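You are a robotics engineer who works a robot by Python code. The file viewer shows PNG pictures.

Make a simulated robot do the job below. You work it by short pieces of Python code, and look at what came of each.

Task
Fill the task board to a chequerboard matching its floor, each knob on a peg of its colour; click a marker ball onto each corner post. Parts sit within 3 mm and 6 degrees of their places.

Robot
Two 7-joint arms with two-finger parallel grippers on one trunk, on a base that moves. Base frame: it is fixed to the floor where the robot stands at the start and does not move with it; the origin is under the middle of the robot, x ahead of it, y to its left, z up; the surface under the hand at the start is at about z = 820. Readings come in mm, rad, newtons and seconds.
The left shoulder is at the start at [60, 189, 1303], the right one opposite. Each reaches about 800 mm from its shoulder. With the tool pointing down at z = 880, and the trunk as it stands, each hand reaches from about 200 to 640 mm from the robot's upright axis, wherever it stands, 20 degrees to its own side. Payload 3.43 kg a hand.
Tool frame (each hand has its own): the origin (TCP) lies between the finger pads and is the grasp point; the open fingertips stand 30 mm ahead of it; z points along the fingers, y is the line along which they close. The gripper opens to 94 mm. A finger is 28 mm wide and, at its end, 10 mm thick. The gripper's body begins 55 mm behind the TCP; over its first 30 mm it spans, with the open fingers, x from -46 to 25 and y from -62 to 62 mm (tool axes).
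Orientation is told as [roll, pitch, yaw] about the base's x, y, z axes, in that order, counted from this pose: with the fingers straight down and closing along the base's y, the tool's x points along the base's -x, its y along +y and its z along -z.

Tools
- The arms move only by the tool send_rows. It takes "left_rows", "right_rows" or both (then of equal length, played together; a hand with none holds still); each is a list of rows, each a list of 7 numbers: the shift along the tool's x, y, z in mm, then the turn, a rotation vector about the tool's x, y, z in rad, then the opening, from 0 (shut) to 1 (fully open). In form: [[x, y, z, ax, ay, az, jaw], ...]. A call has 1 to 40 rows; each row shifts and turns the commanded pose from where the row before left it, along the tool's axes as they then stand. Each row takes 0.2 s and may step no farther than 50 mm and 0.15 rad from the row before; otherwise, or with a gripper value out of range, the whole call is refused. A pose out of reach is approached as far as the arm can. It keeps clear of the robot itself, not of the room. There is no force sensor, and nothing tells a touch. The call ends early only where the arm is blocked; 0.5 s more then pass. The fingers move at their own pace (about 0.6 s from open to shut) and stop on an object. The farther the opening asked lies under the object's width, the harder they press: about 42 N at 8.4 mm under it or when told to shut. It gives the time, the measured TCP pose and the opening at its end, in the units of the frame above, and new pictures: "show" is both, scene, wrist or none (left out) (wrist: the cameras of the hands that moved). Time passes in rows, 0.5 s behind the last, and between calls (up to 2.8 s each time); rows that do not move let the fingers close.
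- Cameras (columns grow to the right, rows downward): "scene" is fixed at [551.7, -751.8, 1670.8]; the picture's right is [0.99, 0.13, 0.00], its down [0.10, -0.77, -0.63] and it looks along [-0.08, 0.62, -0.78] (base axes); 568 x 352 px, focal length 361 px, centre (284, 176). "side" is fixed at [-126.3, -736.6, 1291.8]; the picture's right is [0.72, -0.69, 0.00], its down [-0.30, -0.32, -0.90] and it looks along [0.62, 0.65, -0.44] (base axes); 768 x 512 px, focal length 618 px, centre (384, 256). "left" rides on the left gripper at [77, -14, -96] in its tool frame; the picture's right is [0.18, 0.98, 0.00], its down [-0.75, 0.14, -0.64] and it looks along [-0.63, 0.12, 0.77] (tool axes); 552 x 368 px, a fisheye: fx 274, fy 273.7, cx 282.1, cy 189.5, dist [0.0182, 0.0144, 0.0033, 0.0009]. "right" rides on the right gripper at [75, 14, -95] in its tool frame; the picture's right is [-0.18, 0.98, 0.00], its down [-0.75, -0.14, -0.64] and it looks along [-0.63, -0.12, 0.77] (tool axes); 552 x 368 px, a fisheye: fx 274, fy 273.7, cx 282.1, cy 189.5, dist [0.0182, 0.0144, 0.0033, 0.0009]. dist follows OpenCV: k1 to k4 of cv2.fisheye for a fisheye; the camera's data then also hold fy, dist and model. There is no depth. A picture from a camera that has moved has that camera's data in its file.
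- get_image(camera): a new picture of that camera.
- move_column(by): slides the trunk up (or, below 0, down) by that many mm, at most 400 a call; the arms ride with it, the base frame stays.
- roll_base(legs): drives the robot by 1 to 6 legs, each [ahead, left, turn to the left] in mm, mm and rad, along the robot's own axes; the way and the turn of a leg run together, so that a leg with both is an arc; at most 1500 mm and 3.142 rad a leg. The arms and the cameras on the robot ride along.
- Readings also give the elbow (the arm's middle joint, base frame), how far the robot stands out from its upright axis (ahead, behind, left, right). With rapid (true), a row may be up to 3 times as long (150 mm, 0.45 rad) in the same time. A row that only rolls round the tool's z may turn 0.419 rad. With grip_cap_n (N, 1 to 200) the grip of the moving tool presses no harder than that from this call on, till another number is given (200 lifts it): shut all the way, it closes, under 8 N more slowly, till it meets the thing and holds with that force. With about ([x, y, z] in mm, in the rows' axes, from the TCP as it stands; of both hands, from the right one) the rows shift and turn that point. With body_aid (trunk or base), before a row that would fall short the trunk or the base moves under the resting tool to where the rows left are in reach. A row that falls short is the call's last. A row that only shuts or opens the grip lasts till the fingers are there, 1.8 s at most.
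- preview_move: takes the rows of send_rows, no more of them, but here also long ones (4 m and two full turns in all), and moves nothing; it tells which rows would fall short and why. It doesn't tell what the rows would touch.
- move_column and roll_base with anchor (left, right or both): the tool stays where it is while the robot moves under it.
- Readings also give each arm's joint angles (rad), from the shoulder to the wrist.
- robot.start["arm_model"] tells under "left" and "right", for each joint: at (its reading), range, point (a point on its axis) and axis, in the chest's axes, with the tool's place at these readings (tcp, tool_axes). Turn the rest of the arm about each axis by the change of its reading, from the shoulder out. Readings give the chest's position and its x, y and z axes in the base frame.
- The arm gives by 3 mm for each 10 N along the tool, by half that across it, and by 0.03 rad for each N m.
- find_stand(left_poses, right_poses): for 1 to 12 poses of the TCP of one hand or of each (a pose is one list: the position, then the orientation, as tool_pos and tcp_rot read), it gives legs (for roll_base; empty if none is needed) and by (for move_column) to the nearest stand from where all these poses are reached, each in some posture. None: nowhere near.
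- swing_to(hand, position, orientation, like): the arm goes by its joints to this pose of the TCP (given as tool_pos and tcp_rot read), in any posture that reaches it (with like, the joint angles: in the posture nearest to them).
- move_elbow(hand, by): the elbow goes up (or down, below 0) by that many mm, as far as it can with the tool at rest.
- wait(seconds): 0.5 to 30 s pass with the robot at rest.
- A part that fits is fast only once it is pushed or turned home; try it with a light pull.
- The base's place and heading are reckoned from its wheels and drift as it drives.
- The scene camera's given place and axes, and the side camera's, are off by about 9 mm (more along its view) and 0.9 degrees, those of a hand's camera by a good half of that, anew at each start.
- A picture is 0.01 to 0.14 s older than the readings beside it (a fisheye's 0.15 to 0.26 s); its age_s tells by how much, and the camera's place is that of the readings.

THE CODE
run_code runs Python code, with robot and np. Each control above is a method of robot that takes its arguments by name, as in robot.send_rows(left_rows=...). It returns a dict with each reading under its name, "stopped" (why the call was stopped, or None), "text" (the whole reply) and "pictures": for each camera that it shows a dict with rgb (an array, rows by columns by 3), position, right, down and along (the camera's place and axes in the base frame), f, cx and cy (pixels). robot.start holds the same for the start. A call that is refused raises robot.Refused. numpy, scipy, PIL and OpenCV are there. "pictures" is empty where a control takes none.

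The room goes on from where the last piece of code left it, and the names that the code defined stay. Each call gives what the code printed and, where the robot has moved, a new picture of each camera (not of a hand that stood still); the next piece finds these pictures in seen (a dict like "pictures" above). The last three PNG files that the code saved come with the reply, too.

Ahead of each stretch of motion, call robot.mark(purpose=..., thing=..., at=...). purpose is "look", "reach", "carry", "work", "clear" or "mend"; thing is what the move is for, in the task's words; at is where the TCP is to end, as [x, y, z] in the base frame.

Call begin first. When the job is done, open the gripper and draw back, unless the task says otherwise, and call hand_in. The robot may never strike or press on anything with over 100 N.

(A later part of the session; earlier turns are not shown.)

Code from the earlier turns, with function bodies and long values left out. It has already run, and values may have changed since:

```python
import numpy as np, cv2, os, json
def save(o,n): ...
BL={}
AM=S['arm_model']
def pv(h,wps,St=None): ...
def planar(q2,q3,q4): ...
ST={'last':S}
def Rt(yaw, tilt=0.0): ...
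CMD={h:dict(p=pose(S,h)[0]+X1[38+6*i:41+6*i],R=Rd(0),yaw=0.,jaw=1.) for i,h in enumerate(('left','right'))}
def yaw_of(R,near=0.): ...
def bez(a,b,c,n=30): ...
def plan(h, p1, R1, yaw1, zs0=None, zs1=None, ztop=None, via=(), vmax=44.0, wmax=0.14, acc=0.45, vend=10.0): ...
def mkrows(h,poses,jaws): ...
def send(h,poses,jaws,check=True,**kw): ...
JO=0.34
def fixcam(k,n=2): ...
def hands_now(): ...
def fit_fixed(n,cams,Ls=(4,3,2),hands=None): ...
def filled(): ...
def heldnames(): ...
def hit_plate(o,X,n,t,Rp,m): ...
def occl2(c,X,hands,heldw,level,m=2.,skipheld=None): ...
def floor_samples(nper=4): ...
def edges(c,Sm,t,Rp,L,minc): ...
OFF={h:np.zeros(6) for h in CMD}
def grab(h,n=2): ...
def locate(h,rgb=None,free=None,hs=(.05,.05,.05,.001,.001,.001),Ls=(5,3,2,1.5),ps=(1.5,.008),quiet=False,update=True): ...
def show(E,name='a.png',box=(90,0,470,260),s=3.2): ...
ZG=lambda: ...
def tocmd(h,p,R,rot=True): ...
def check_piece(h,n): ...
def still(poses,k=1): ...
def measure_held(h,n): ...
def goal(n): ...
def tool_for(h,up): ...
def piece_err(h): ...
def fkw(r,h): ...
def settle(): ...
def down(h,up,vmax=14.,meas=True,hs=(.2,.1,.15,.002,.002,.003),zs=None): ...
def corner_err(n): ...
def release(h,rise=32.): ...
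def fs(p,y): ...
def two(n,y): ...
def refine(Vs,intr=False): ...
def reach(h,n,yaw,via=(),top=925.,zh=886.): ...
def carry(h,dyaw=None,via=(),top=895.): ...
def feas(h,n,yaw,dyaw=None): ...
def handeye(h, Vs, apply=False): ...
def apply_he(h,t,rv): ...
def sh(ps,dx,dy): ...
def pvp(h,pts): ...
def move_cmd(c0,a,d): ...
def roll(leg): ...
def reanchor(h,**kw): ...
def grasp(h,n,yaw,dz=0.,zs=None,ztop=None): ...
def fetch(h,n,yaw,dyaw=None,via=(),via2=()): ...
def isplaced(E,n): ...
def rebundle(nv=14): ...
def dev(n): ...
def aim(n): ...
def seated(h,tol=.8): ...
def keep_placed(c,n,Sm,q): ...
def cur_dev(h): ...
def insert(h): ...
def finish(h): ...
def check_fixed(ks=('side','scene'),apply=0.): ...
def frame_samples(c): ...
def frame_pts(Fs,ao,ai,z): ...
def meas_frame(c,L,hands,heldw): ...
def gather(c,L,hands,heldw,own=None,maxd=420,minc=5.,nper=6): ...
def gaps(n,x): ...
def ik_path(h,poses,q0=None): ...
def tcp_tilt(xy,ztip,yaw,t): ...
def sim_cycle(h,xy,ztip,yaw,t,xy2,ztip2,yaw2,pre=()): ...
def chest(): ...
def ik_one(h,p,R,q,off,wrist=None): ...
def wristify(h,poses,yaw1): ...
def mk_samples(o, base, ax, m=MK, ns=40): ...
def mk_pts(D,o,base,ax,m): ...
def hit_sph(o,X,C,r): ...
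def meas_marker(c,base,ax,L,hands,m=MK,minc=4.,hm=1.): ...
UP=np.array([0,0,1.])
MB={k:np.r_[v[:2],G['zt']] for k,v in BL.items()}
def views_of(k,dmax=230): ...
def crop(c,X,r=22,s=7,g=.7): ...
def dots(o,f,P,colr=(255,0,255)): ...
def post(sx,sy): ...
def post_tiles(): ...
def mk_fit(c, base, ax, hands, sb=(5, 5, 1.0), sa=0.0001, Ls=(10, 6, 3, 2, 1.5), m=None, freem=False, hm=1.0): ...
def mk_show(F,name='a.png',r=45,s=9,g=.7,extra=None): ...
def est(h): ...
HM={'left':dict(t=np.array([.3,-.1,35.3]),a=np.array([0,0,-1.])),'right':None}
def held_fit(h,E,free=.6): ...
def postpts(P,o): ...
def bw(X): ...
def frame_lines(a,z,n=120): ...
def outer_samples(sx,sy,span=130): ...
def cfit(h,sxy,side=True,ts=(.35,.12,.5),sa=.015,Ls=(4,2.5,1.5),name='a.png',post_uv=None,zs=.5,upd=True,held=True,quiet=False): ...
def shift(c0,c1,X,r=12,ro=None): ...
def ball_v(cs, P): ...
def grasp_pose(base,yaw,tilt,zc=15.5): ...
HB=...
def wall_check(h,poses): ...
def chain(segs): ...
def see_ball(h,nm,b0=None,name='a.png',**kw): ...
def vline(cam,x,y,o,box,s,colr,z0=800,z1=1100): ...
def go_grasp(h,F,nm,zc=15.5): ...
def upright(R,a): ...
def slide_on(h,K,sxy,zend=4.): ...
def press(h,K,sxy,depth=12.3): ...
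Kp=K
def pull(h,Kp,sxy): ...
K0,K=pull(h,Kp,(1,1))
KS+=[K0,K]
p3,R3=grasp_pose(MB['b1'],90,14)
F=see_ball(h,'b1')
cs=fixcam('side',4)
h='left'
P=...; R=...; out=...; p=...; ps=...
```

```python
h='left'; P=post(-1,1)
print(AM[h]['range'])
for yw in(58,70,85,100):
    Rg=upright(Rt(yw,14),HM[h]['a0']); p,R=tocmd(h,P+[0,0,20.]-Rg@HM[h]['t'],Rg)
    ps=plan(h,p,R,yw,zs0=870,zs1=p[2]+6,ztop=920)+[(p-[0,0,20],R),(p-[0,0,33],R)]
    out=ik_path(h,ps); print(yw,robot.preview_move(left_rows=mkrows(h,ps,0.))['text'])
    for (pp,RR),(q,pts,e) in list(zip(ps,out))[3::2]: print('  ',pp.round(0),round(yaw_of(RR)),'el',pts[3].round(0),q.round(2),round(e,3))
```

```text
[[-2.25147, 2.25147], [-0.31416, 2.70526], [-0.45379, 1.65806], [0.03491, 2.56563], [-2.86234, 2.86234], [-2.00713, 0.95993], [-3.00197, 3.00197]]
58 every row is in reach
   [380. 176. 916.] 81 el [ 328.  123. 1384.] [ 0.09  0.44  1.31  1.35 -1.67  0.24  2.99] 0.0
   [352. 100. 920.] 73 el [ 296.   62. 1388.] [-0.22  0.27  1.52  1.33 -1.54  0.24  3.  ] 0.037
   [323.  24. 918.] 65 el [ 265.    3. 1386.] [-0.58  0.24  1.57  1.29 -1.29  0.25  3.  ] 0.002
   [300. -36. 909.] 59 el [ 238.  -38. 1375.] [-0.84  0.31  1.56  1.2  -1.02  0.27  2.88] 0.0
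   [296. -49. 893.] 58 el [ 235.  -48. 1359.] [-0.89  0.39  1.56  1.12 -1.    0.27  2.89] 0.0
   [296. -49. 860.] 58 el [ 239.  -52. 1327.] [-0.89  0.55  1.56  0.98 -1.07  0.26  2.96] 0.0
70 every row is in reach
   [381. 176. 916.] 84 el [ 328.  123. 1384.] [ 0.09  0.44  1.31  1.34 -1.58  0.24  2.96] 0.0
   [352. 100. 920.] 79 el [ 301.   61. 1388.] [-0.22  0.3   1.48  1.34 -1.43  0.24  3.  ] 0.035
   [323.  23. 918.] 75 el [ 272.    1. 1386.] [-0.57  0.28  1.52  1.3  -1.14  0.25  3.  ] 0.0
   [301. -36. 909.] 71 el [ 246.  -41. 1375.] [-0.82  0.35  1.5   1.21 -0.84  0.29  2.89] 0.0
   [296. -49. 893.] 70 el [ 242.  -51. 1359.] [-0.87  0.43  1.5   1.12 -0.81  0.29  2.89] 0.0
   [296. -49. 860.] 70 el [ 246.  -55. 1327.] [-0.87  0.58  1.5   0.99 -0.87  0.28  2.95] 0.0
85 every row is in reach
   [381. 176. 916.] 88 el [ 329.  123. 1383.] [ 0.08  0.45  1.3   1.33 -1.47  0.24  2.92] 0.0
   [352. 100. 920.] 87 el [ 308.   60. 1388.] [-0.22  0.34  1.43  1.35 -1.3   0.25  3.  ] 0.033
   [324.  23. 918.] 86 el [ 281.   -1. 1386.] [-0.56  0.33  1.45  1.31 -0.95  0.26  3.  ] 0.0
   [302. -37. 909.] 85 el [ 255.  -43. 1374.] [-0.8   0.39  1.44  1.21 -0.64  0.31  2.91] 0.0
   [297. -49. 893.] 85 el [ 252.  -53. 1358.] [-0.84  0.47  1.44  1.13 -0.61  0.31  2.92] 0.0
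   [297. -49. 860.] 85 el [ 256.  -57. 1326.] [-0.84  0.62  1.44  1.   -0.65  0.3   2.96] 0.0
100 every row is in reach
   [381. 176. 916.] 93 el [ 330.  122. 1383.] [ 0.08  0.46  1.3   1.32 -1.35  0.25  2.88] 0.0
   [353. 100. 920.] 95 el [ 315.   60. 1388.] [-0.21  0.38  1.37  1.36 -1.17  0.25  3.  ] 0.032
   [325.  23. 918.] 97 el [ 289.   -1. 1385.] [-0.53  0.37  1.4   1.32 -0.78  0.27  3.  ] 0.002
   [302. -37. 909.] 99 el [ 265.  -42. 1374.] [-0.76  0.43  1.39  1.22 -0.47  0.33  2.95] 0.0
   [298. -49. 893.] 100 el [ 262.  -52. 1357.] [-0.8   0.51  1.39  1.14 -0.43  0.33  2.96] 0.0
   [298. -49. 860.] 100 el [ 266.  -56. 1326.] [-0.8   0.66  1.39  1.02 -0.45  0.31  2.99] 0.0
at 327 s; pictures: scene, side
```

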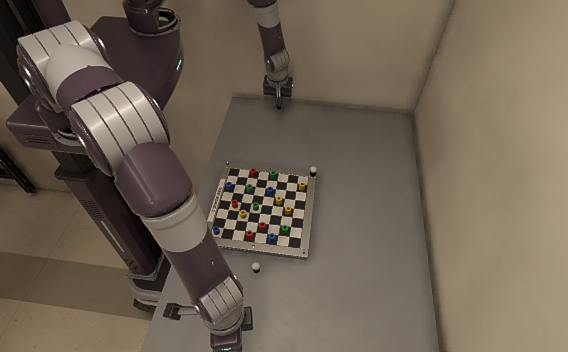

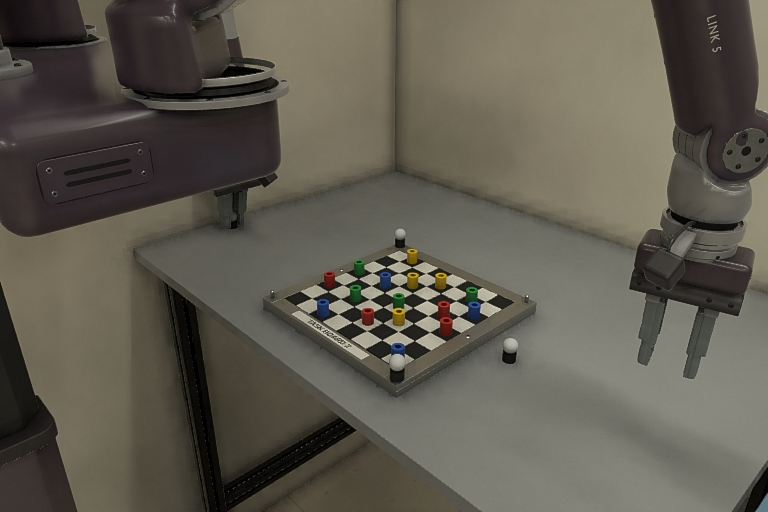

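```python
h='left'; P=post(-1,1)
H=HM[h]; H['t']=np.array([5.6,-.18,37.0]); H['a']=np.array([-.238,.005,-.971]); H['a']/=np.linalg.norm(H['a'])
OFF[h]=np.array([2.,0.,1.3,0.001,0.003,.002])
Rg=upright(Rt(68,14),H['a'])
robot.mark(purpose='carry',thing='marker ball to the corner post',at=[float(v) for v in P-Rg@H['t']])
p,R=tocmd(h,P+[0,0,21.]-Rg@H['t'],Rg)
ps=plan(h,p,R,68,zs0=868,zs1=p[2]+6,ztop=918,vmax=40)
send(h,ps,0.); settle()
K=cfit(h,(-1,1),ts=(.3,.12,.45),sa=.01,Ls=(7,4,2.5,1.5)); KS=[K]
print(ST['last']['left_joint angles'])
```

```text
[left 12 rows t=329.4] stopped=None meas-cmd [ 1.9 -0.6  0.2] [ 0.24  0.21 -0.01] w 17.6 chest z 1307.3
 base-post [ 0.39 -1.05 20.75] sd [0.14 0.23 0.29] lean [-0.13 -0.15] | t [ 5.57 -0.13 37.05] a [-0.236  0.007 -0.972]
  tool [297.63 -50.8  894.87] vs readings [-0.17  0.4  -0.13] [ 0.   -0.05 -0.11] vs cmd [ 2.44 -1.18  1.08] nuis [ 0.    0.02 -0.11  0.01  0.04]
   {'RU5': (48, 0.37), 'BT4': (8, 0.68), 'BS4': (38, 0.2), 'YL4': (8, 0.15), 'YT4': (29, 0.33), 'GL3a': (16, 0.11), 'GT4': (14, 0.23), 'floor': (14, 0.43), 'held': (19, 0.27), 'side': (29, 0.46)}
[-0.873, 0.412, 1.566, 1.054, -0.761, 0.311, 2.801]
at 330 s; pictures: scene, left, side, a.png
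```

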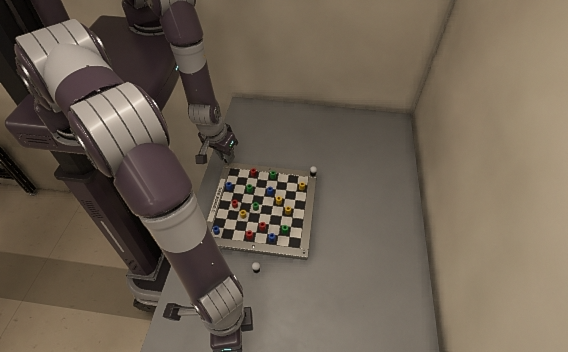

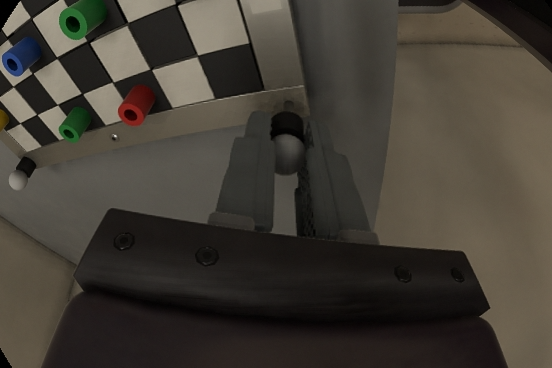

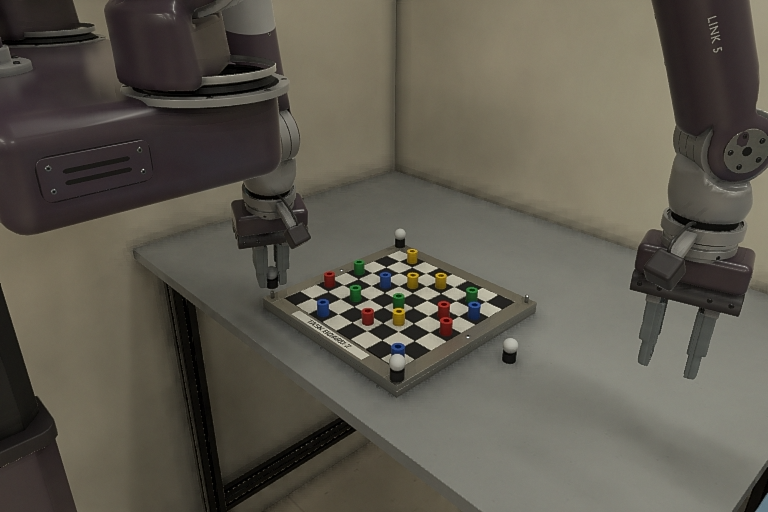

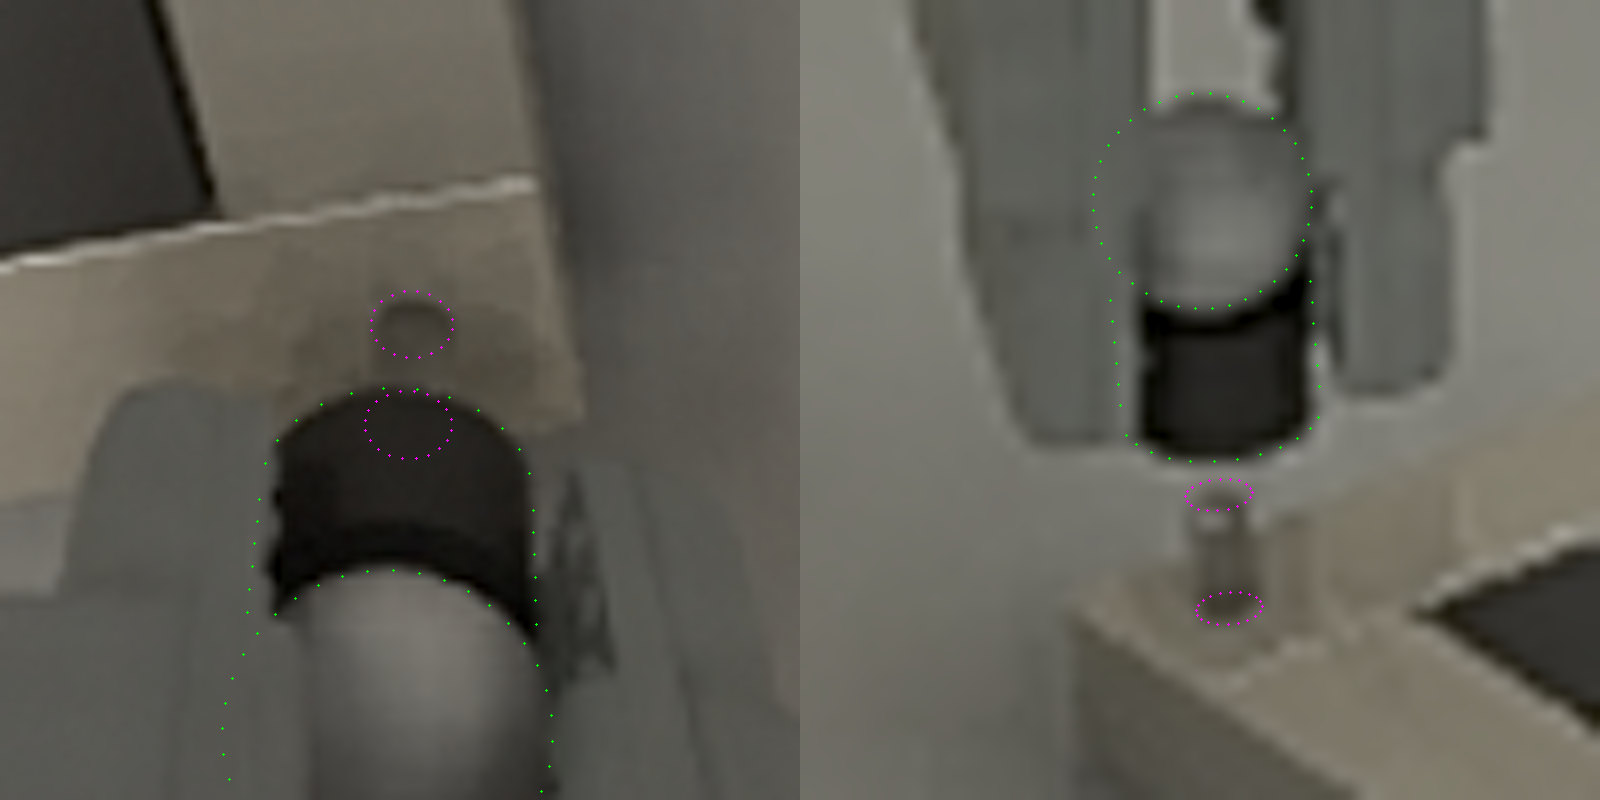

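```python
h='left'
K=slide_on(h,K,(-1,1)); KS.append(K)
d=K['b']-K['P']
if d[2]<6 and np.hypot(*d[:2])<1.1:
    K=press(h,K,(-1,1)); KS.append(K); Kp=K
print(ST['last']['left_joint angles'])
```

```text
[left 6 rows t=331.4] stopped=None meas-cmd [ 2.  -0.7  1.4] [ 0.24  0.21 -0.07] w 17.6 chest z 1307.3
 base-post [ 0.34 -0.17  4.99] sd [0.17 0.24 0.32] lean [-0.1  -0.27] | t [ 5.6  -0.13 36.97] a [-0.235  0.006 -0.972]
  tool [297.57 -49.88 879.04] vs readings [ 0.07 -0.18 -0.16] [ 0.02 -0.06 -0.13] vs cmd [ 2.78 -1.3   2.  ] nuis [-0.    0.01 -0.06 -0.06 -0.06]
   {'RU5': (48, 0.35), 'BT4': (9, 0.72), 'BS4': (38, 0.22), 'YL4': (5, 0.12), 'YT4': (20, 0.18), 'GL3a': (11, 0.1), 'GT4': (12, 0.14), 'floor': (10, 0.34), 'held': (19, 0.41), 'side': (29, 0.36)}
BALL (np.float64(5.24), np.float64(0.19))
[left 5 rows t=333.1] stopped=None meas-cmd [ 1.3 -0.8 10.2] [ 0.43 -0.23  0.08] w 18.1 chest z 1307.6
 base-post [ 0.11 -0.33  0.93] sd [0.18 0.31 0.4 ] lean [-0.38  0.34] | t [ 4.67 -0.08 32.98] a [-0.246  0.006 -0.969]
  tool [297.09 -50.01 870.87] vs readings [ 0.19 -1.21 -0.23] [-0.04 -0.03 -0.17] vs cmd [ 2.2  -2.53 10.82] nuis [ 0.    0.07 -0.21 -0.02 -0.11]
   {'RU5': (48, 0.33), 'BT4': (10, 0.52), 'BS4': (38, 0.25), 'YT4': (16, 0.25), 'GL3a': (10, 0.2), 'GT4': (12, 0.23), 'floor': (9, 0.48), 'held': (19, 0.22), 'side': (28, 0.74)}
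BALL (np.float64(1.36), np.float64(0.12)) give [-0.58 -1.23  8.82]
[-0.873, 0.513, 1.595, 0.929, -0.794, 0.307, 2.838]
at 334 s; pictures: scene, left, side, a.png
```

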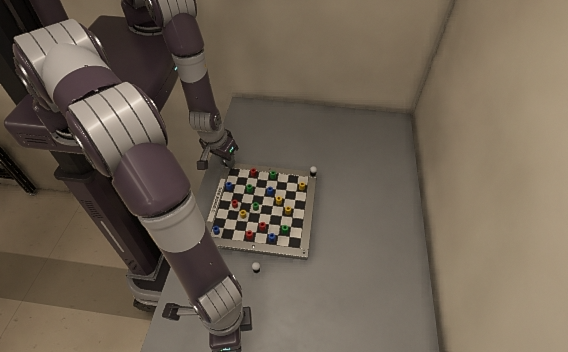

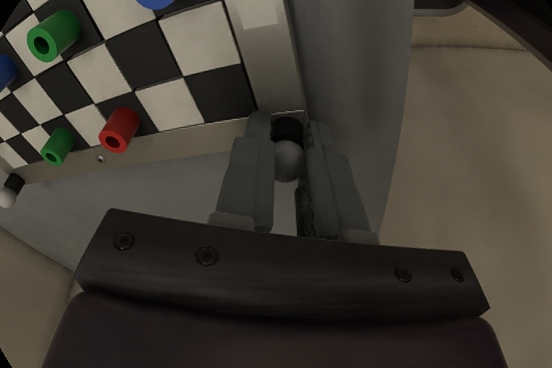

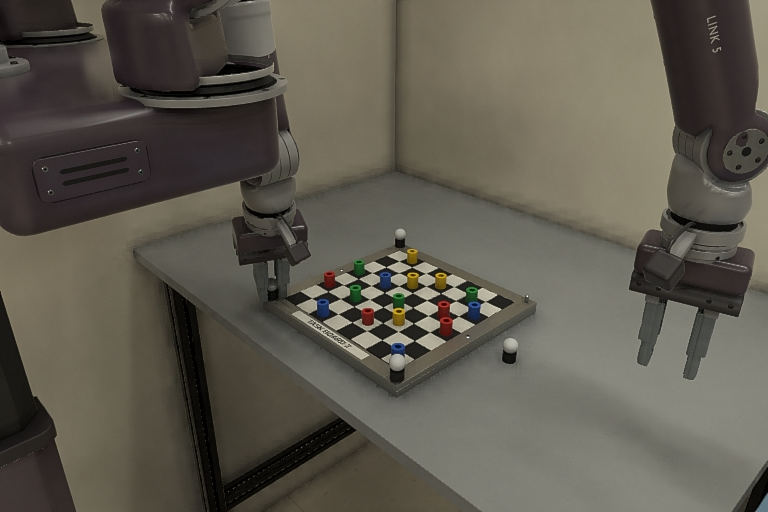

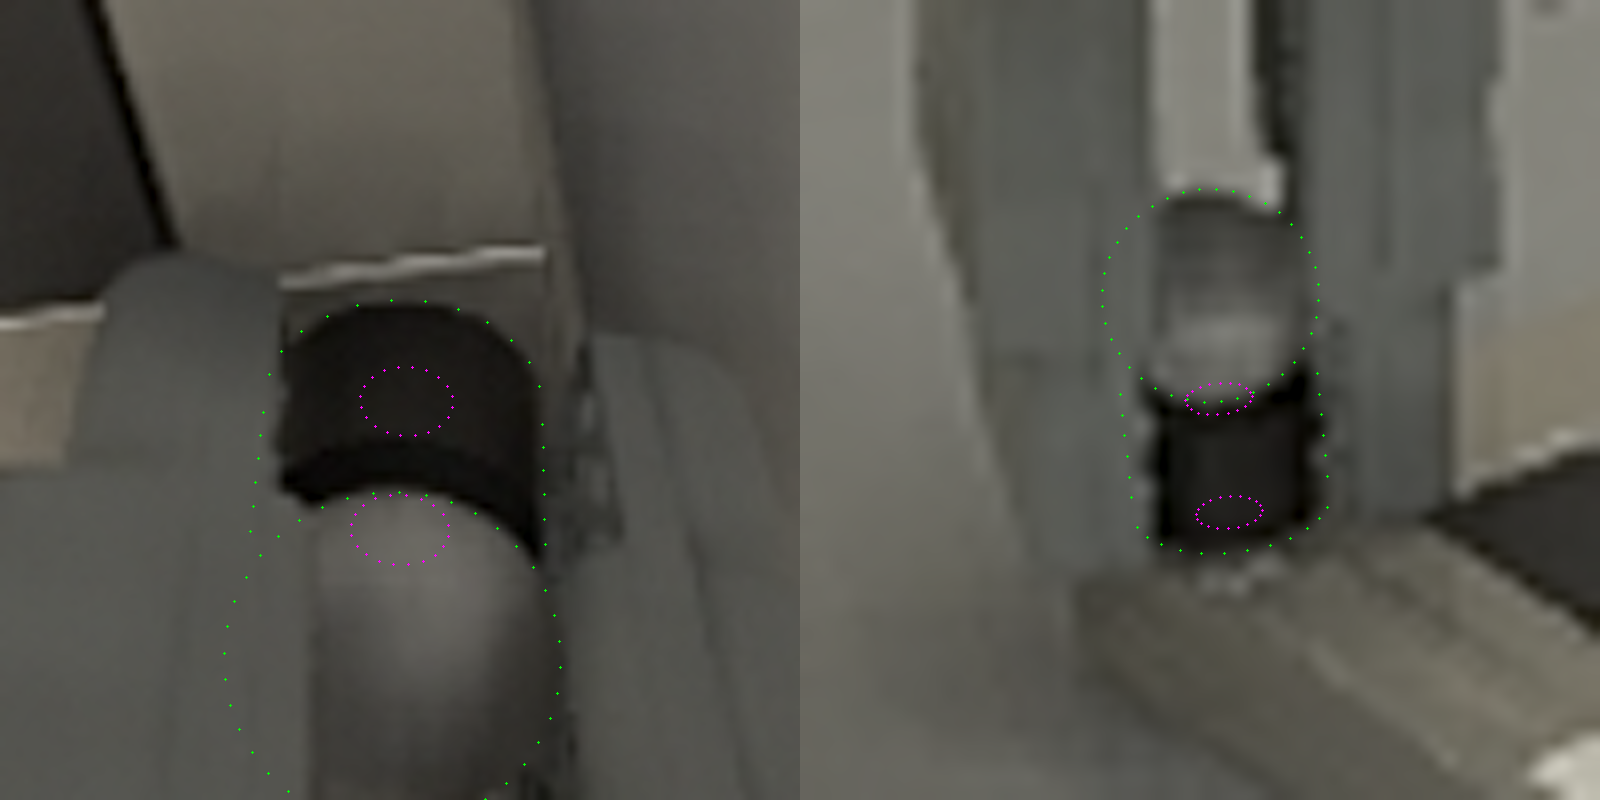

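```python
h='left'
Kp['free']=np.array([2.6,-1.2,1.6])
K0,K=pull(h,Kp,(-1,1)); KS+=[K0,K]
```

```text
[left 3 rows t=334.4] stopped=None meas-cmd [1.6 0.2 2. ] [ 0.25 -0.22  0.01] w 17.5 chest z 1307.0
[left 2 rows t=335.3] stopped=None meas-cmd [1.6 0.2 2.1] [ 0.27  0.14 -0.02] w 18.9 chest z 1307.4
 base-post [-0.03  0.13  0.55] sd [0.17 0.3  0.38] lean [0.09 0.19] | t [ 4.3  -0.14 33.6 ] a [-0.244  0.005 -0.97 ]
  tool [296.96 -50.01 871.03] vs readings [ 0.16 -1.21 -0.17] [ 0.02 -0.06 -0.15] vs cmd [ 2.41 -1.65  2.75] nuis [-0.    0.07 -0.2  -0.03 -0.15]
   {'RU5': (48, 0.34), 'BT4': (10, 0.46), 'BS4': (38, 0.22), 'YT4': (16, 0.35), 'GL3a': (10, 0.24), 'GT4': (12, 0.14), 'floor': (10, 0.45), 'held': (23, 0.4), 'side': (29, 0.67)}
BALL before (np.float64(1.17), np.float64(-0.09)) w 18.9
[left 7 rows t=337.3] stopped=None meas-cmd [ 1.5 -0.1  0.6] [ 0.46  0.3  -0.08] w 19.2 chest z 1307.4
 base-post [-0.54  0.05  4.42] sd [0.17 0.34 0.39] lean [0.49 0.24] | t [ 4.56 -0.28 34.32] a [-0.248  0.004 -0.969]
  tool [296.51 -50.07 875.65] vs readings [ 0.01 -0.87 -0.25] [-0.02  0.03 -0.08] vs cmd [ 1.98 -1.62  1.37] nuis [ 0.    0.1  -0.1  -0.18 -0.  ]
   {'RU5': (48, 0.28), 'BT4': (10, 0.51), 'BS4': (38, 0.27), 'YT4': (16, 0.26), 'GL3a': (10, 0.08), 'GT4': (12, 0.28), 'floor': (11, 0.36), 'held': (29, 0.52), 'side': (29, 0.59)}
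BALL after (np.float64(4.98), np.float64(0.06)) hand rose 4.62 ball rose 3.86 slide in pads 0.76 w 19.2
at 338 s; pictures: scene, left, side, a.png, b.png
```

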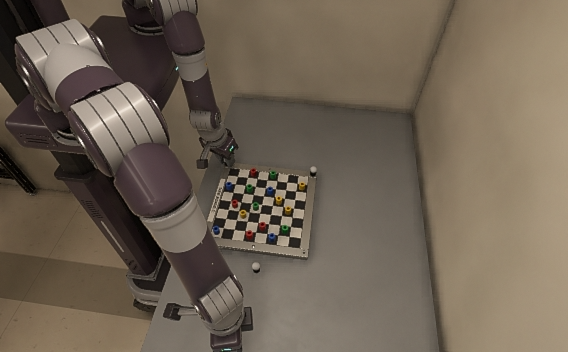

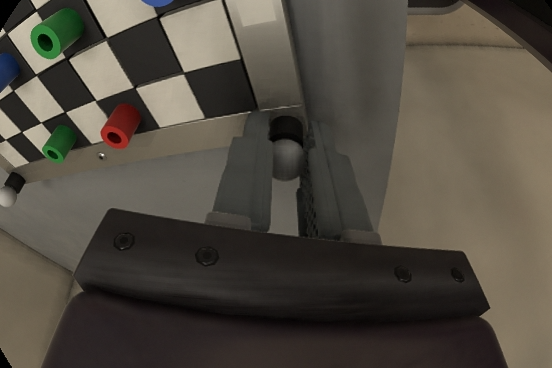

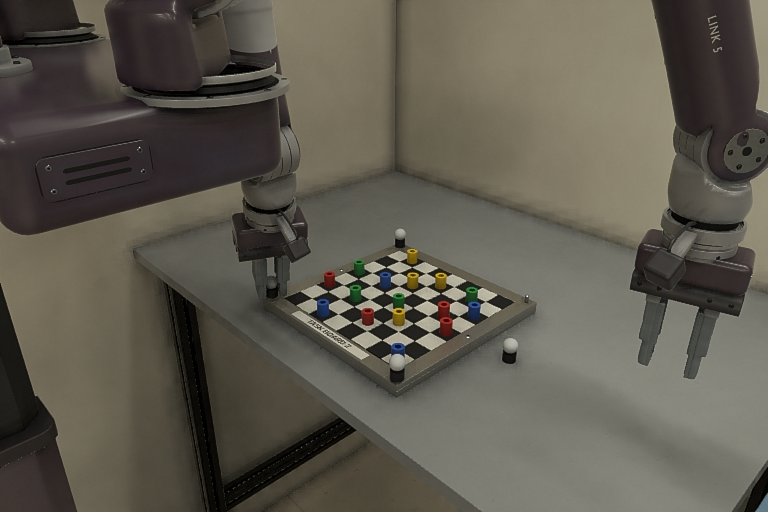

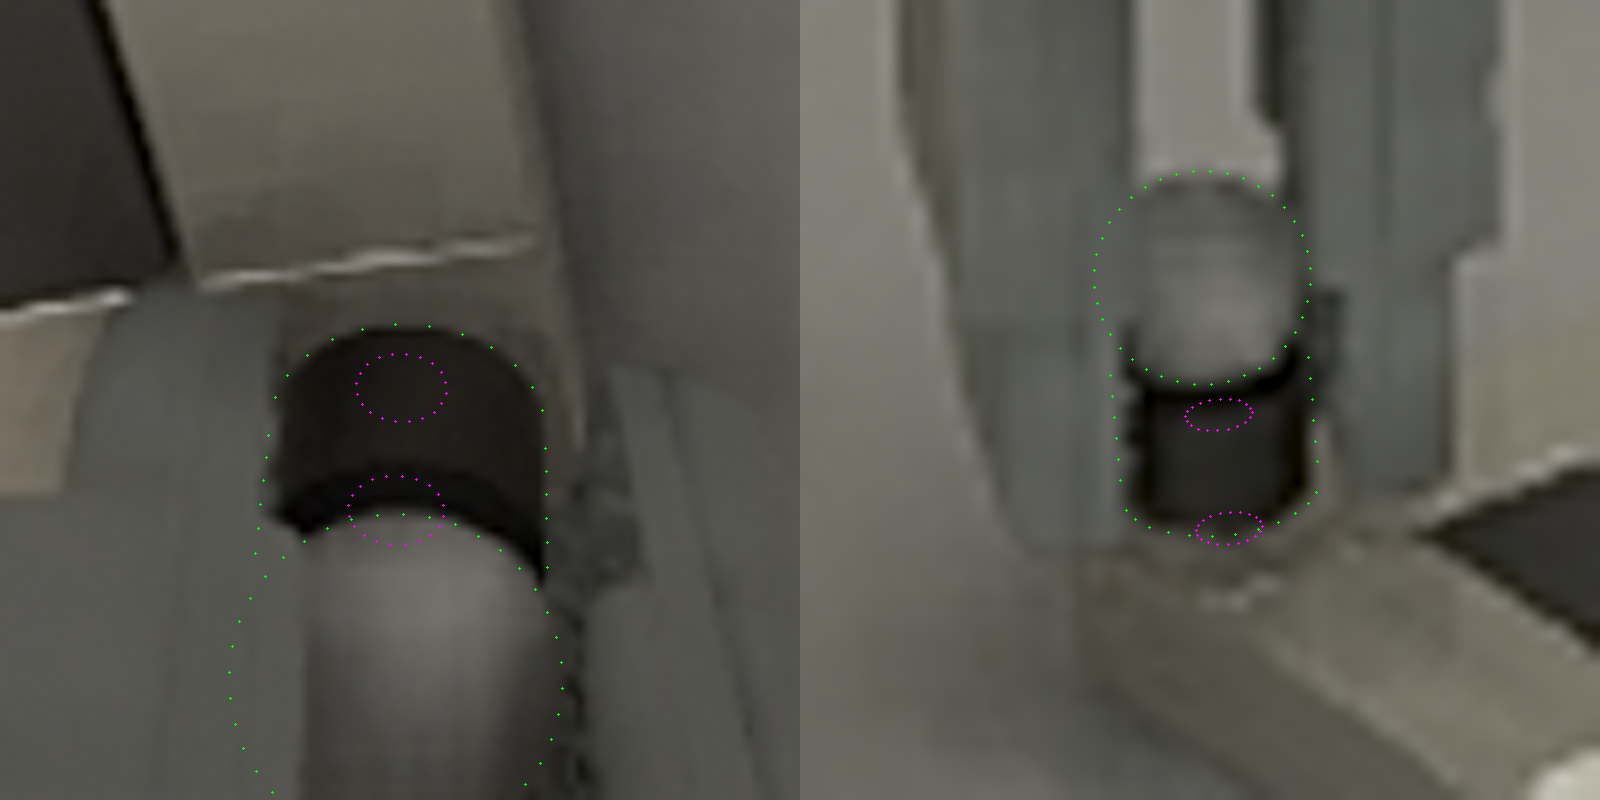

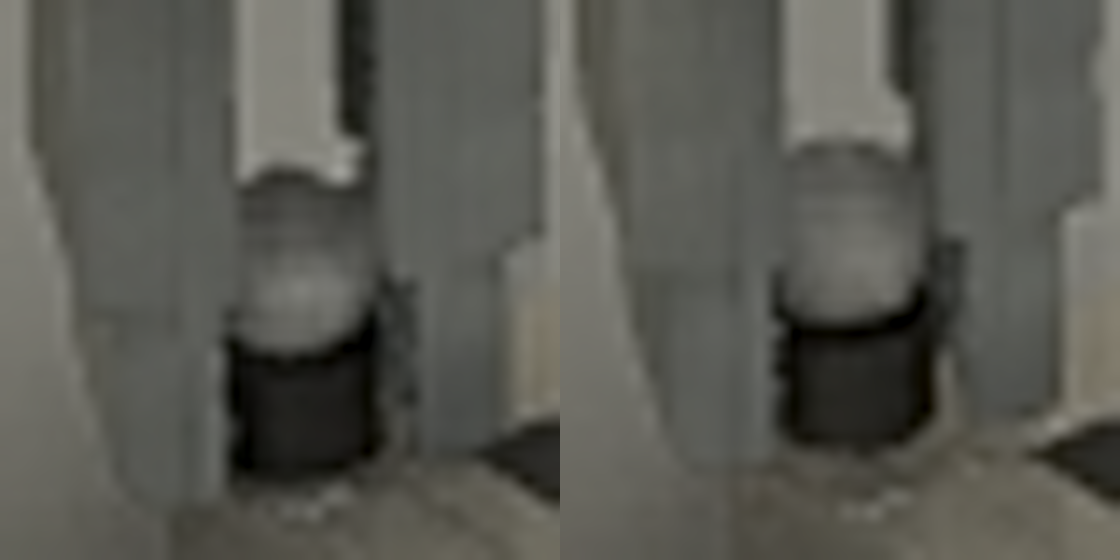

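```python
h='left'
robot.mark(purpose='work',thing='marker ball (lift clear to press it home again)',at=[float(v) for v in K['p']+[0,0,12.]])
c0=CMD[h]['p'].copy(); R=CMD[h]['R']
send(h,[(c0+[.4,0,z],R) for z in(1,4.5,9.5,12.3)],0.,grip_cap_n=200); settle()
K=cfit(h,(-1,1),ts=(.3,.12,.45),sa=.012); KS.append(K)
```

```text
[left 4 rows t=338.9] stopped=None meas-cmd [-0.5  0.8  0.6] [0.19 0.41 0.26] w 17.5 chest z 1311.1
 base-post [-0.71  0.5  16.61] sd [0.15 0.23 0.3 ] lean [-0.07  0.25] | t [ 4.52 -0.24 34.24] a [-0.241  0.013 -0.97 ]
  tool [296.44 -49.51 887.76] vs readings [ 1.04 -1.21 -0.14] [-0.02 -0.08 -0.19] vs cmd [ 1.52 -1.06  1.19] nuis [ 0.    0.04 -0.09 -0.04  0.02]
   {'RU5': (48, 0.38), 'BT4': (8, 0.73), 'BS4': (38, 0.2), 'YL4': (6, 0.13), 'YT4': (24, 0.3), 'GL3a': (11, 0.1), 'GT4': (13, 0.12), 'floor': (11, 0.4), 'held': (19, 0.27), 'side': (27, 0.4)}
at 339 s; pictures: scene, left, side, a.png
```

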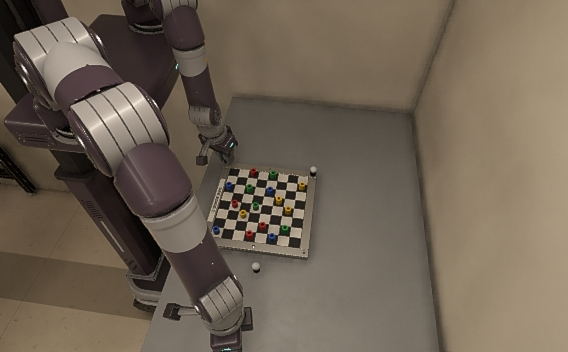

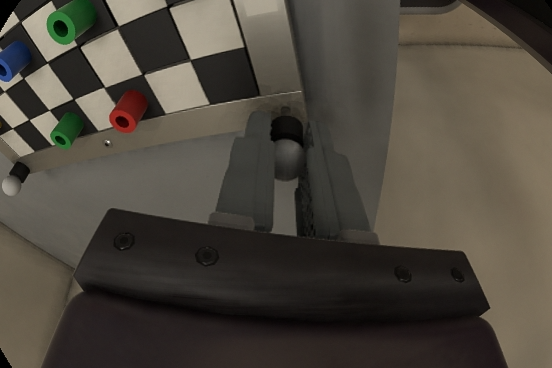

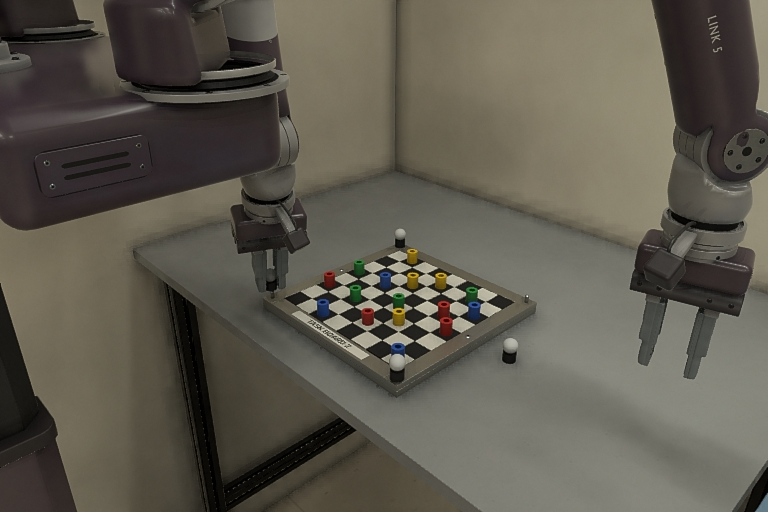

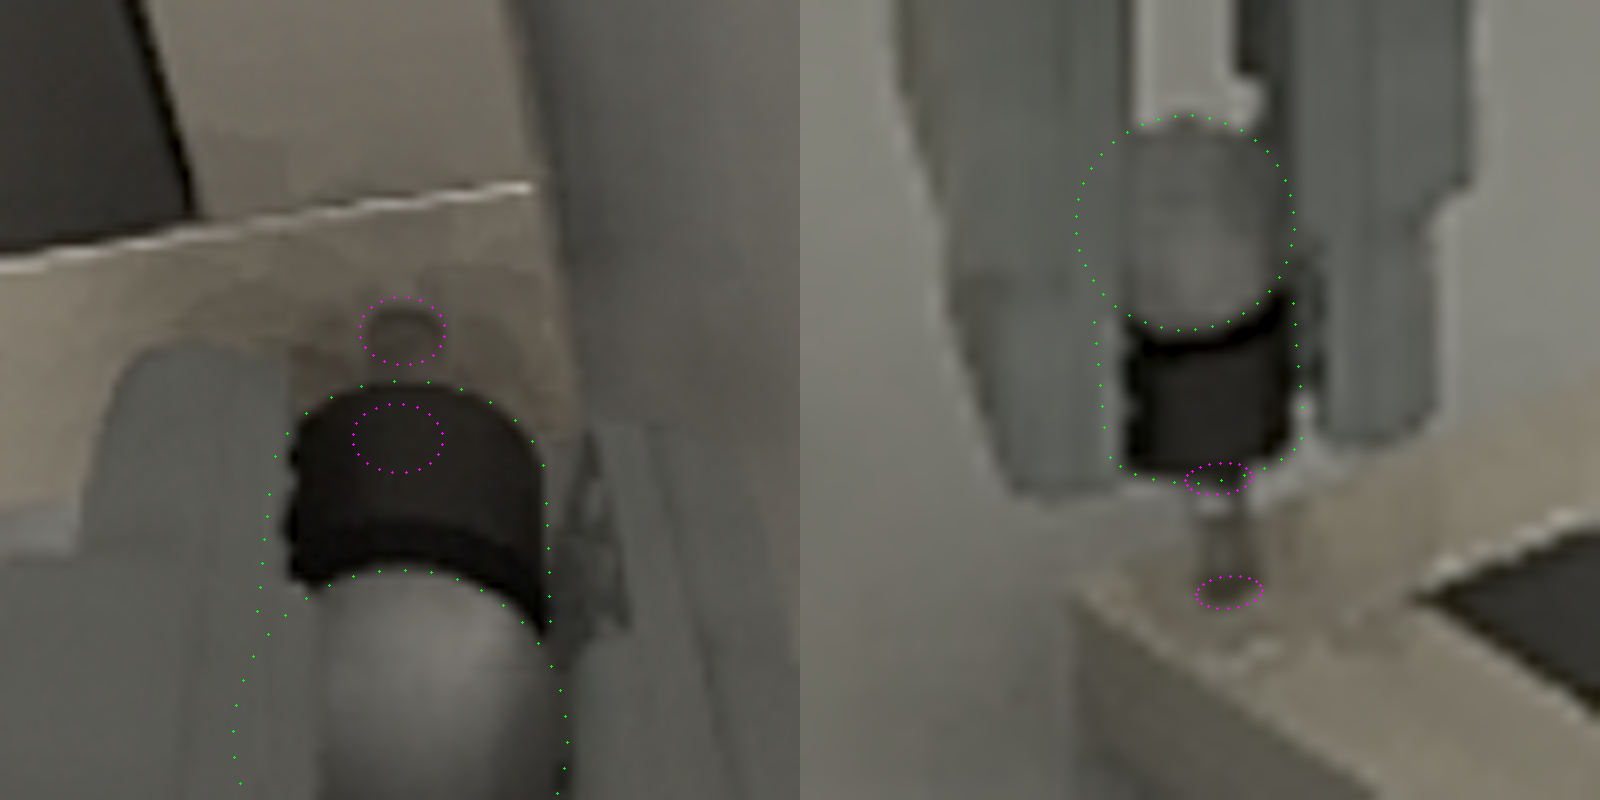

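```python
h='left'
def seat_and_press(h,K,sxy,depth=9.5,bias=(0,0)):
    HM[h]['t']=K['t']; HM[h]['a']=K['a']
    robot.mark(purpose='work',thing='marker ball onto the corner post',at=[float(v) for v in K['P']-K['R']@K['t']])
    c0=CMD[h]['p'].copy(); R=CMD[h]['R']; d=K['P']+[bias[0],bias[1],.5]-K['b']; z0=-d[2]; seat=c0+d
    u=-K['R'].T@UP; g=K['R']@(u*[.5,.5,1.]); g/=-g[2]; g[:2]*=.7
    zz=[z for z in(z0-1.5,14.,11.5,8.5,5.,1.5) if z<=z0-1.5]
    send(h,[(seat+[0,0,z],R) for z in zz]+[(seat+g*s,R) for s in(2.,5.2,7.8,depth)],0.); settle()
    K1=cfit(h,sxy,ts=(.4,.15,1.5),sa=.02,zs=1.,upd=False,Ls=(6,4,2.5,1.5)); K1['seat']=seat; K1['g']=g; K1['free']=K['p']-K['cmd']
    print('BALL',ball_v(K1['cs'],K1['P']),'give',(K1['p']-K1['cmd']-K1['free']).round(2)); return K1
K=seat_and_press(h,K,(-1,1),9.8,(-.35,.1)); KS.append(K); Kp=K
```

```text
[left 10 rows t=341.5] stopped=None meas-cmd [ 0.8 -0.4 10.3] [0.54 0.21 0.25] w 17.8 chest z 1311.5
 base-post [ 0.13 -0.01  0.78] sd [0.17 0.31 0.4 ] lean [-0.37 -0.3 ] | t [ 4.53 -0.18 34.11] a [-0.237  0.011 -0.971]
  tool [297.15 -50.19 871.78] vs readings [ 0.05 -1.19 -0.02] [-0.09  0.01 -0.21] vs cmd [ 1.59 -2.12 11.11] nuis [-0.   -0.01 -0.1  -0.03 -0.18]
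   {'RU5': (48, 0.36), 'BT4': (10, 0.46), 'BS4': (38, 0.22), 'YT4': (15, 0.16), 'GL3a': (10, 0.22), 'GT4': (12, 0.2), 'floor': (10, 0.5), 'held': (19, 0.19), 'side': (28, 0.93)}
BALL (np.float64(1.19), np.float64(-0.06)) give [ 0.07 -1.05  9.92]
at 342 s; pictures: scene, left, side, a.png
```

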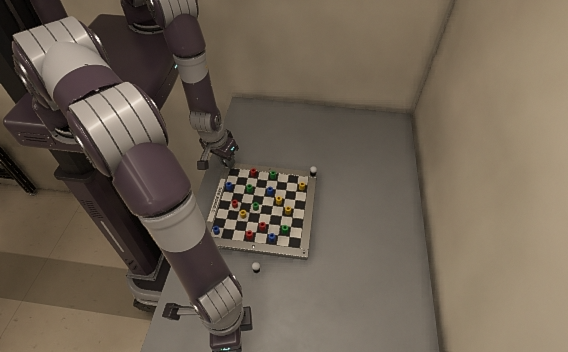

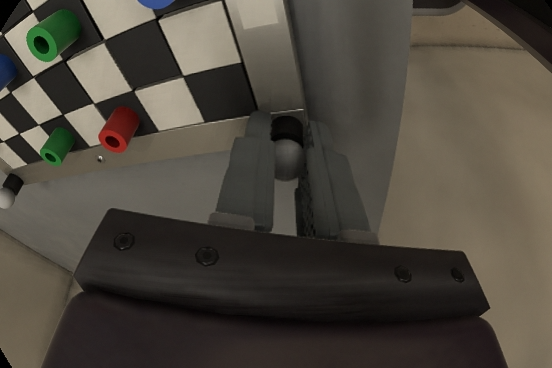

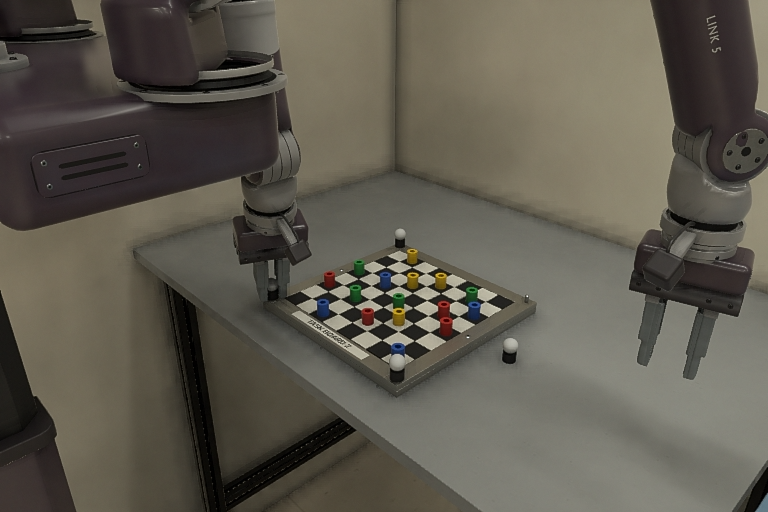

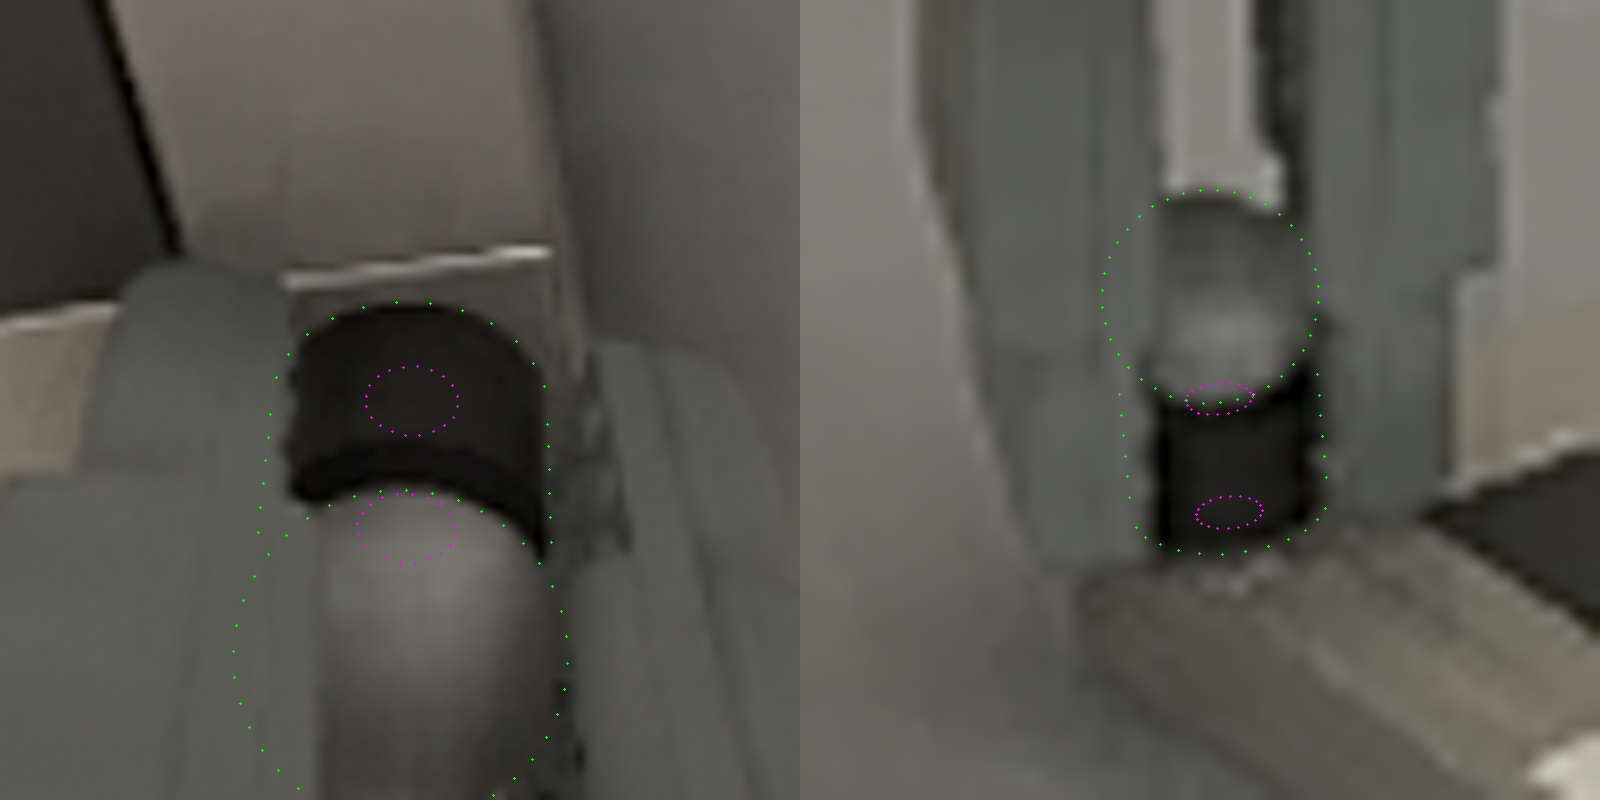

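```python
h='left'
def pull2(h,Kp,sxy,cap=2):
    HM[h]['t']=Kp['t']; HM[h]['a']=Kp['a']; P=Kp['P']
    robot.mark(purpose='work',thing='marker ball (light pull to check the click)',at=[float(v) for v in Kp['p']+[0,0,4.]])
    R=CMD[h]['R']; g=Kp['g']; s0=Kp['seat'].copy(); s0[2]=min(s0[2]+.3,Kp['p'][2]-Kp['free'][2])
    send(h,[(s0+g*s,R) for s in(5,1.8,1.,1.)],[0,0,0,.245])
    print(' loosened',ST['last'][h+'_grip_width'])
    send(h,[(s0+g*1.,R)],0.,grip_cap_n=cap); settle()
    K0=cfit(h,sxy,ts=(.6,.2,1.5),sa=.02,zs=.8,upd=False,name=None); b0=ball_v(K0['cs'],P); w=ST['last'][h+'_grip_width']; print('BALL before',b0,'w',w)
    HM[h]['t']=K0['t']; K0['s0']=s0
    return K0,w,b0
def pull2b(h,K0,sxy):
    s0=K0['s0']; R=CMD[h]['R']; P=K0['P']
    send(h,[(s0+[0,0,z],R) for z in(0.,1.2,2.4,3.6,4.6)],0.); settle()
    HM[h]['t']=K0['t']-K0['a']*2.5
    K1=cfit(h,sxy,ts=(1.,.2,3.),sa=.02,zs=.8,upd=False,Ls=(8,5,2.5,1.5)); b1=ball_v(K1['cs'],P)
    print('BALL after',b1,'hand rose',(K1['p'][2]-K0['p'][2]).round(2),'ball rose',(K1['b'][2]-K0['b'][2]).round(2),'slide in pads',((K0['t']-K1['t'])@K0['a']).round(2),'w',ST['last'][h+'_grip_width'])
    HM[h]['t']=K1['t']
    save(np.hstack([crop(k['cs'],P+[0,0,18],20,14)[0] for k in(K0,K1)]),'b.png'); return K1
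Kp['free']=np.array([2.,-1.2,1.4])
K0,w,b0=pull2(h,Kp,(-1,1)); KS.append(K0)
if 19.05<w<20.1:
    K=pull2b(h,K0,(-1,1)); KS.append(K)
```

```text
[left 4 rows t=343.4] stopped=None meas-cmd [1.5 0.7 1.8] [0.44 0.25 0.25] w 23.6 chest z 1310.0
 loosened 23.6
[left 1 rows t=344.2] stopped=None meas-cmd [1.3 0.8 1.9] [0.46 0.3  0.26] w 19.2 chest z 1310.0
 base-post [0.11 0.44 0.1 ] sd [0.17 0.33 0.4 ] lean [-0.25  0.87] | t [ 4.68 -0.23 35.19] a [-0.248  0.017 -0.969]
  tool [297.16 -49.55 872.21] vs readings [ 0.06 -1.45 -0.29] [ 0.08 -0.09 -0.12] vs cmd [ 1.85 -0.79  2.83] nuis [-0.    0.08 -0.18 -0.11 -0.13]
   {'RU5': (48, 0.32), 'BT4': (10, 0.53), 'BS4': (38, 0.23), 'YT4': (15, 0.35), 'GL3a': (10, 0.19), 'GT4': (12, 0.13), 'floor': (11, 0.51), 'held': (28, 0.66), 'side': (29, 0.8)}
BALL before (np.float64(1.22), np.float64(-0.04)) w 19.2
[left 5 rows t=345.9] stopped=None meas-cmd [0.7 1.3 1.7] [0.05 0.05 0.22] w 19.0 chest z 1310.1
 base-post [0.5  0.14 5.15] sd [0.17 0.35 0.4 ] lean [-0.73  0.54] | t [ 5.14 -0.31 35.03] a [-0.242  0.017 -0.97 ]
  tool [297.46 -49.38 877.22] vs readings [ 0.76 -1.38 -0.28] [ 0.01 -0.08 -0.13] vs cmd [ 2.17 -0.53  2.24] nuis [-0.    0.1  -0.14 -0.12 -0.02]
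   {'RU5': (48, 0.26), 'BT4': (9, 0.71), 'BS4': (38, 0.26), 'YL4': (4, 0.1), 'YT4': (18, 0.29), 'GL3a': (10, 0.05), 'GT4': (12, 0.16), 'floor': (11, 0.23), 'held': (27, 0.42), 'side': (30, 0.57)}
BALL after (np.float64(5.91), np.float64(0.28)) hand rose 5.01 ball rose 5.06 slide in pads -0.04 w 19.0
at 346 s; pictures: scene, left, side, a.png, b.png
```

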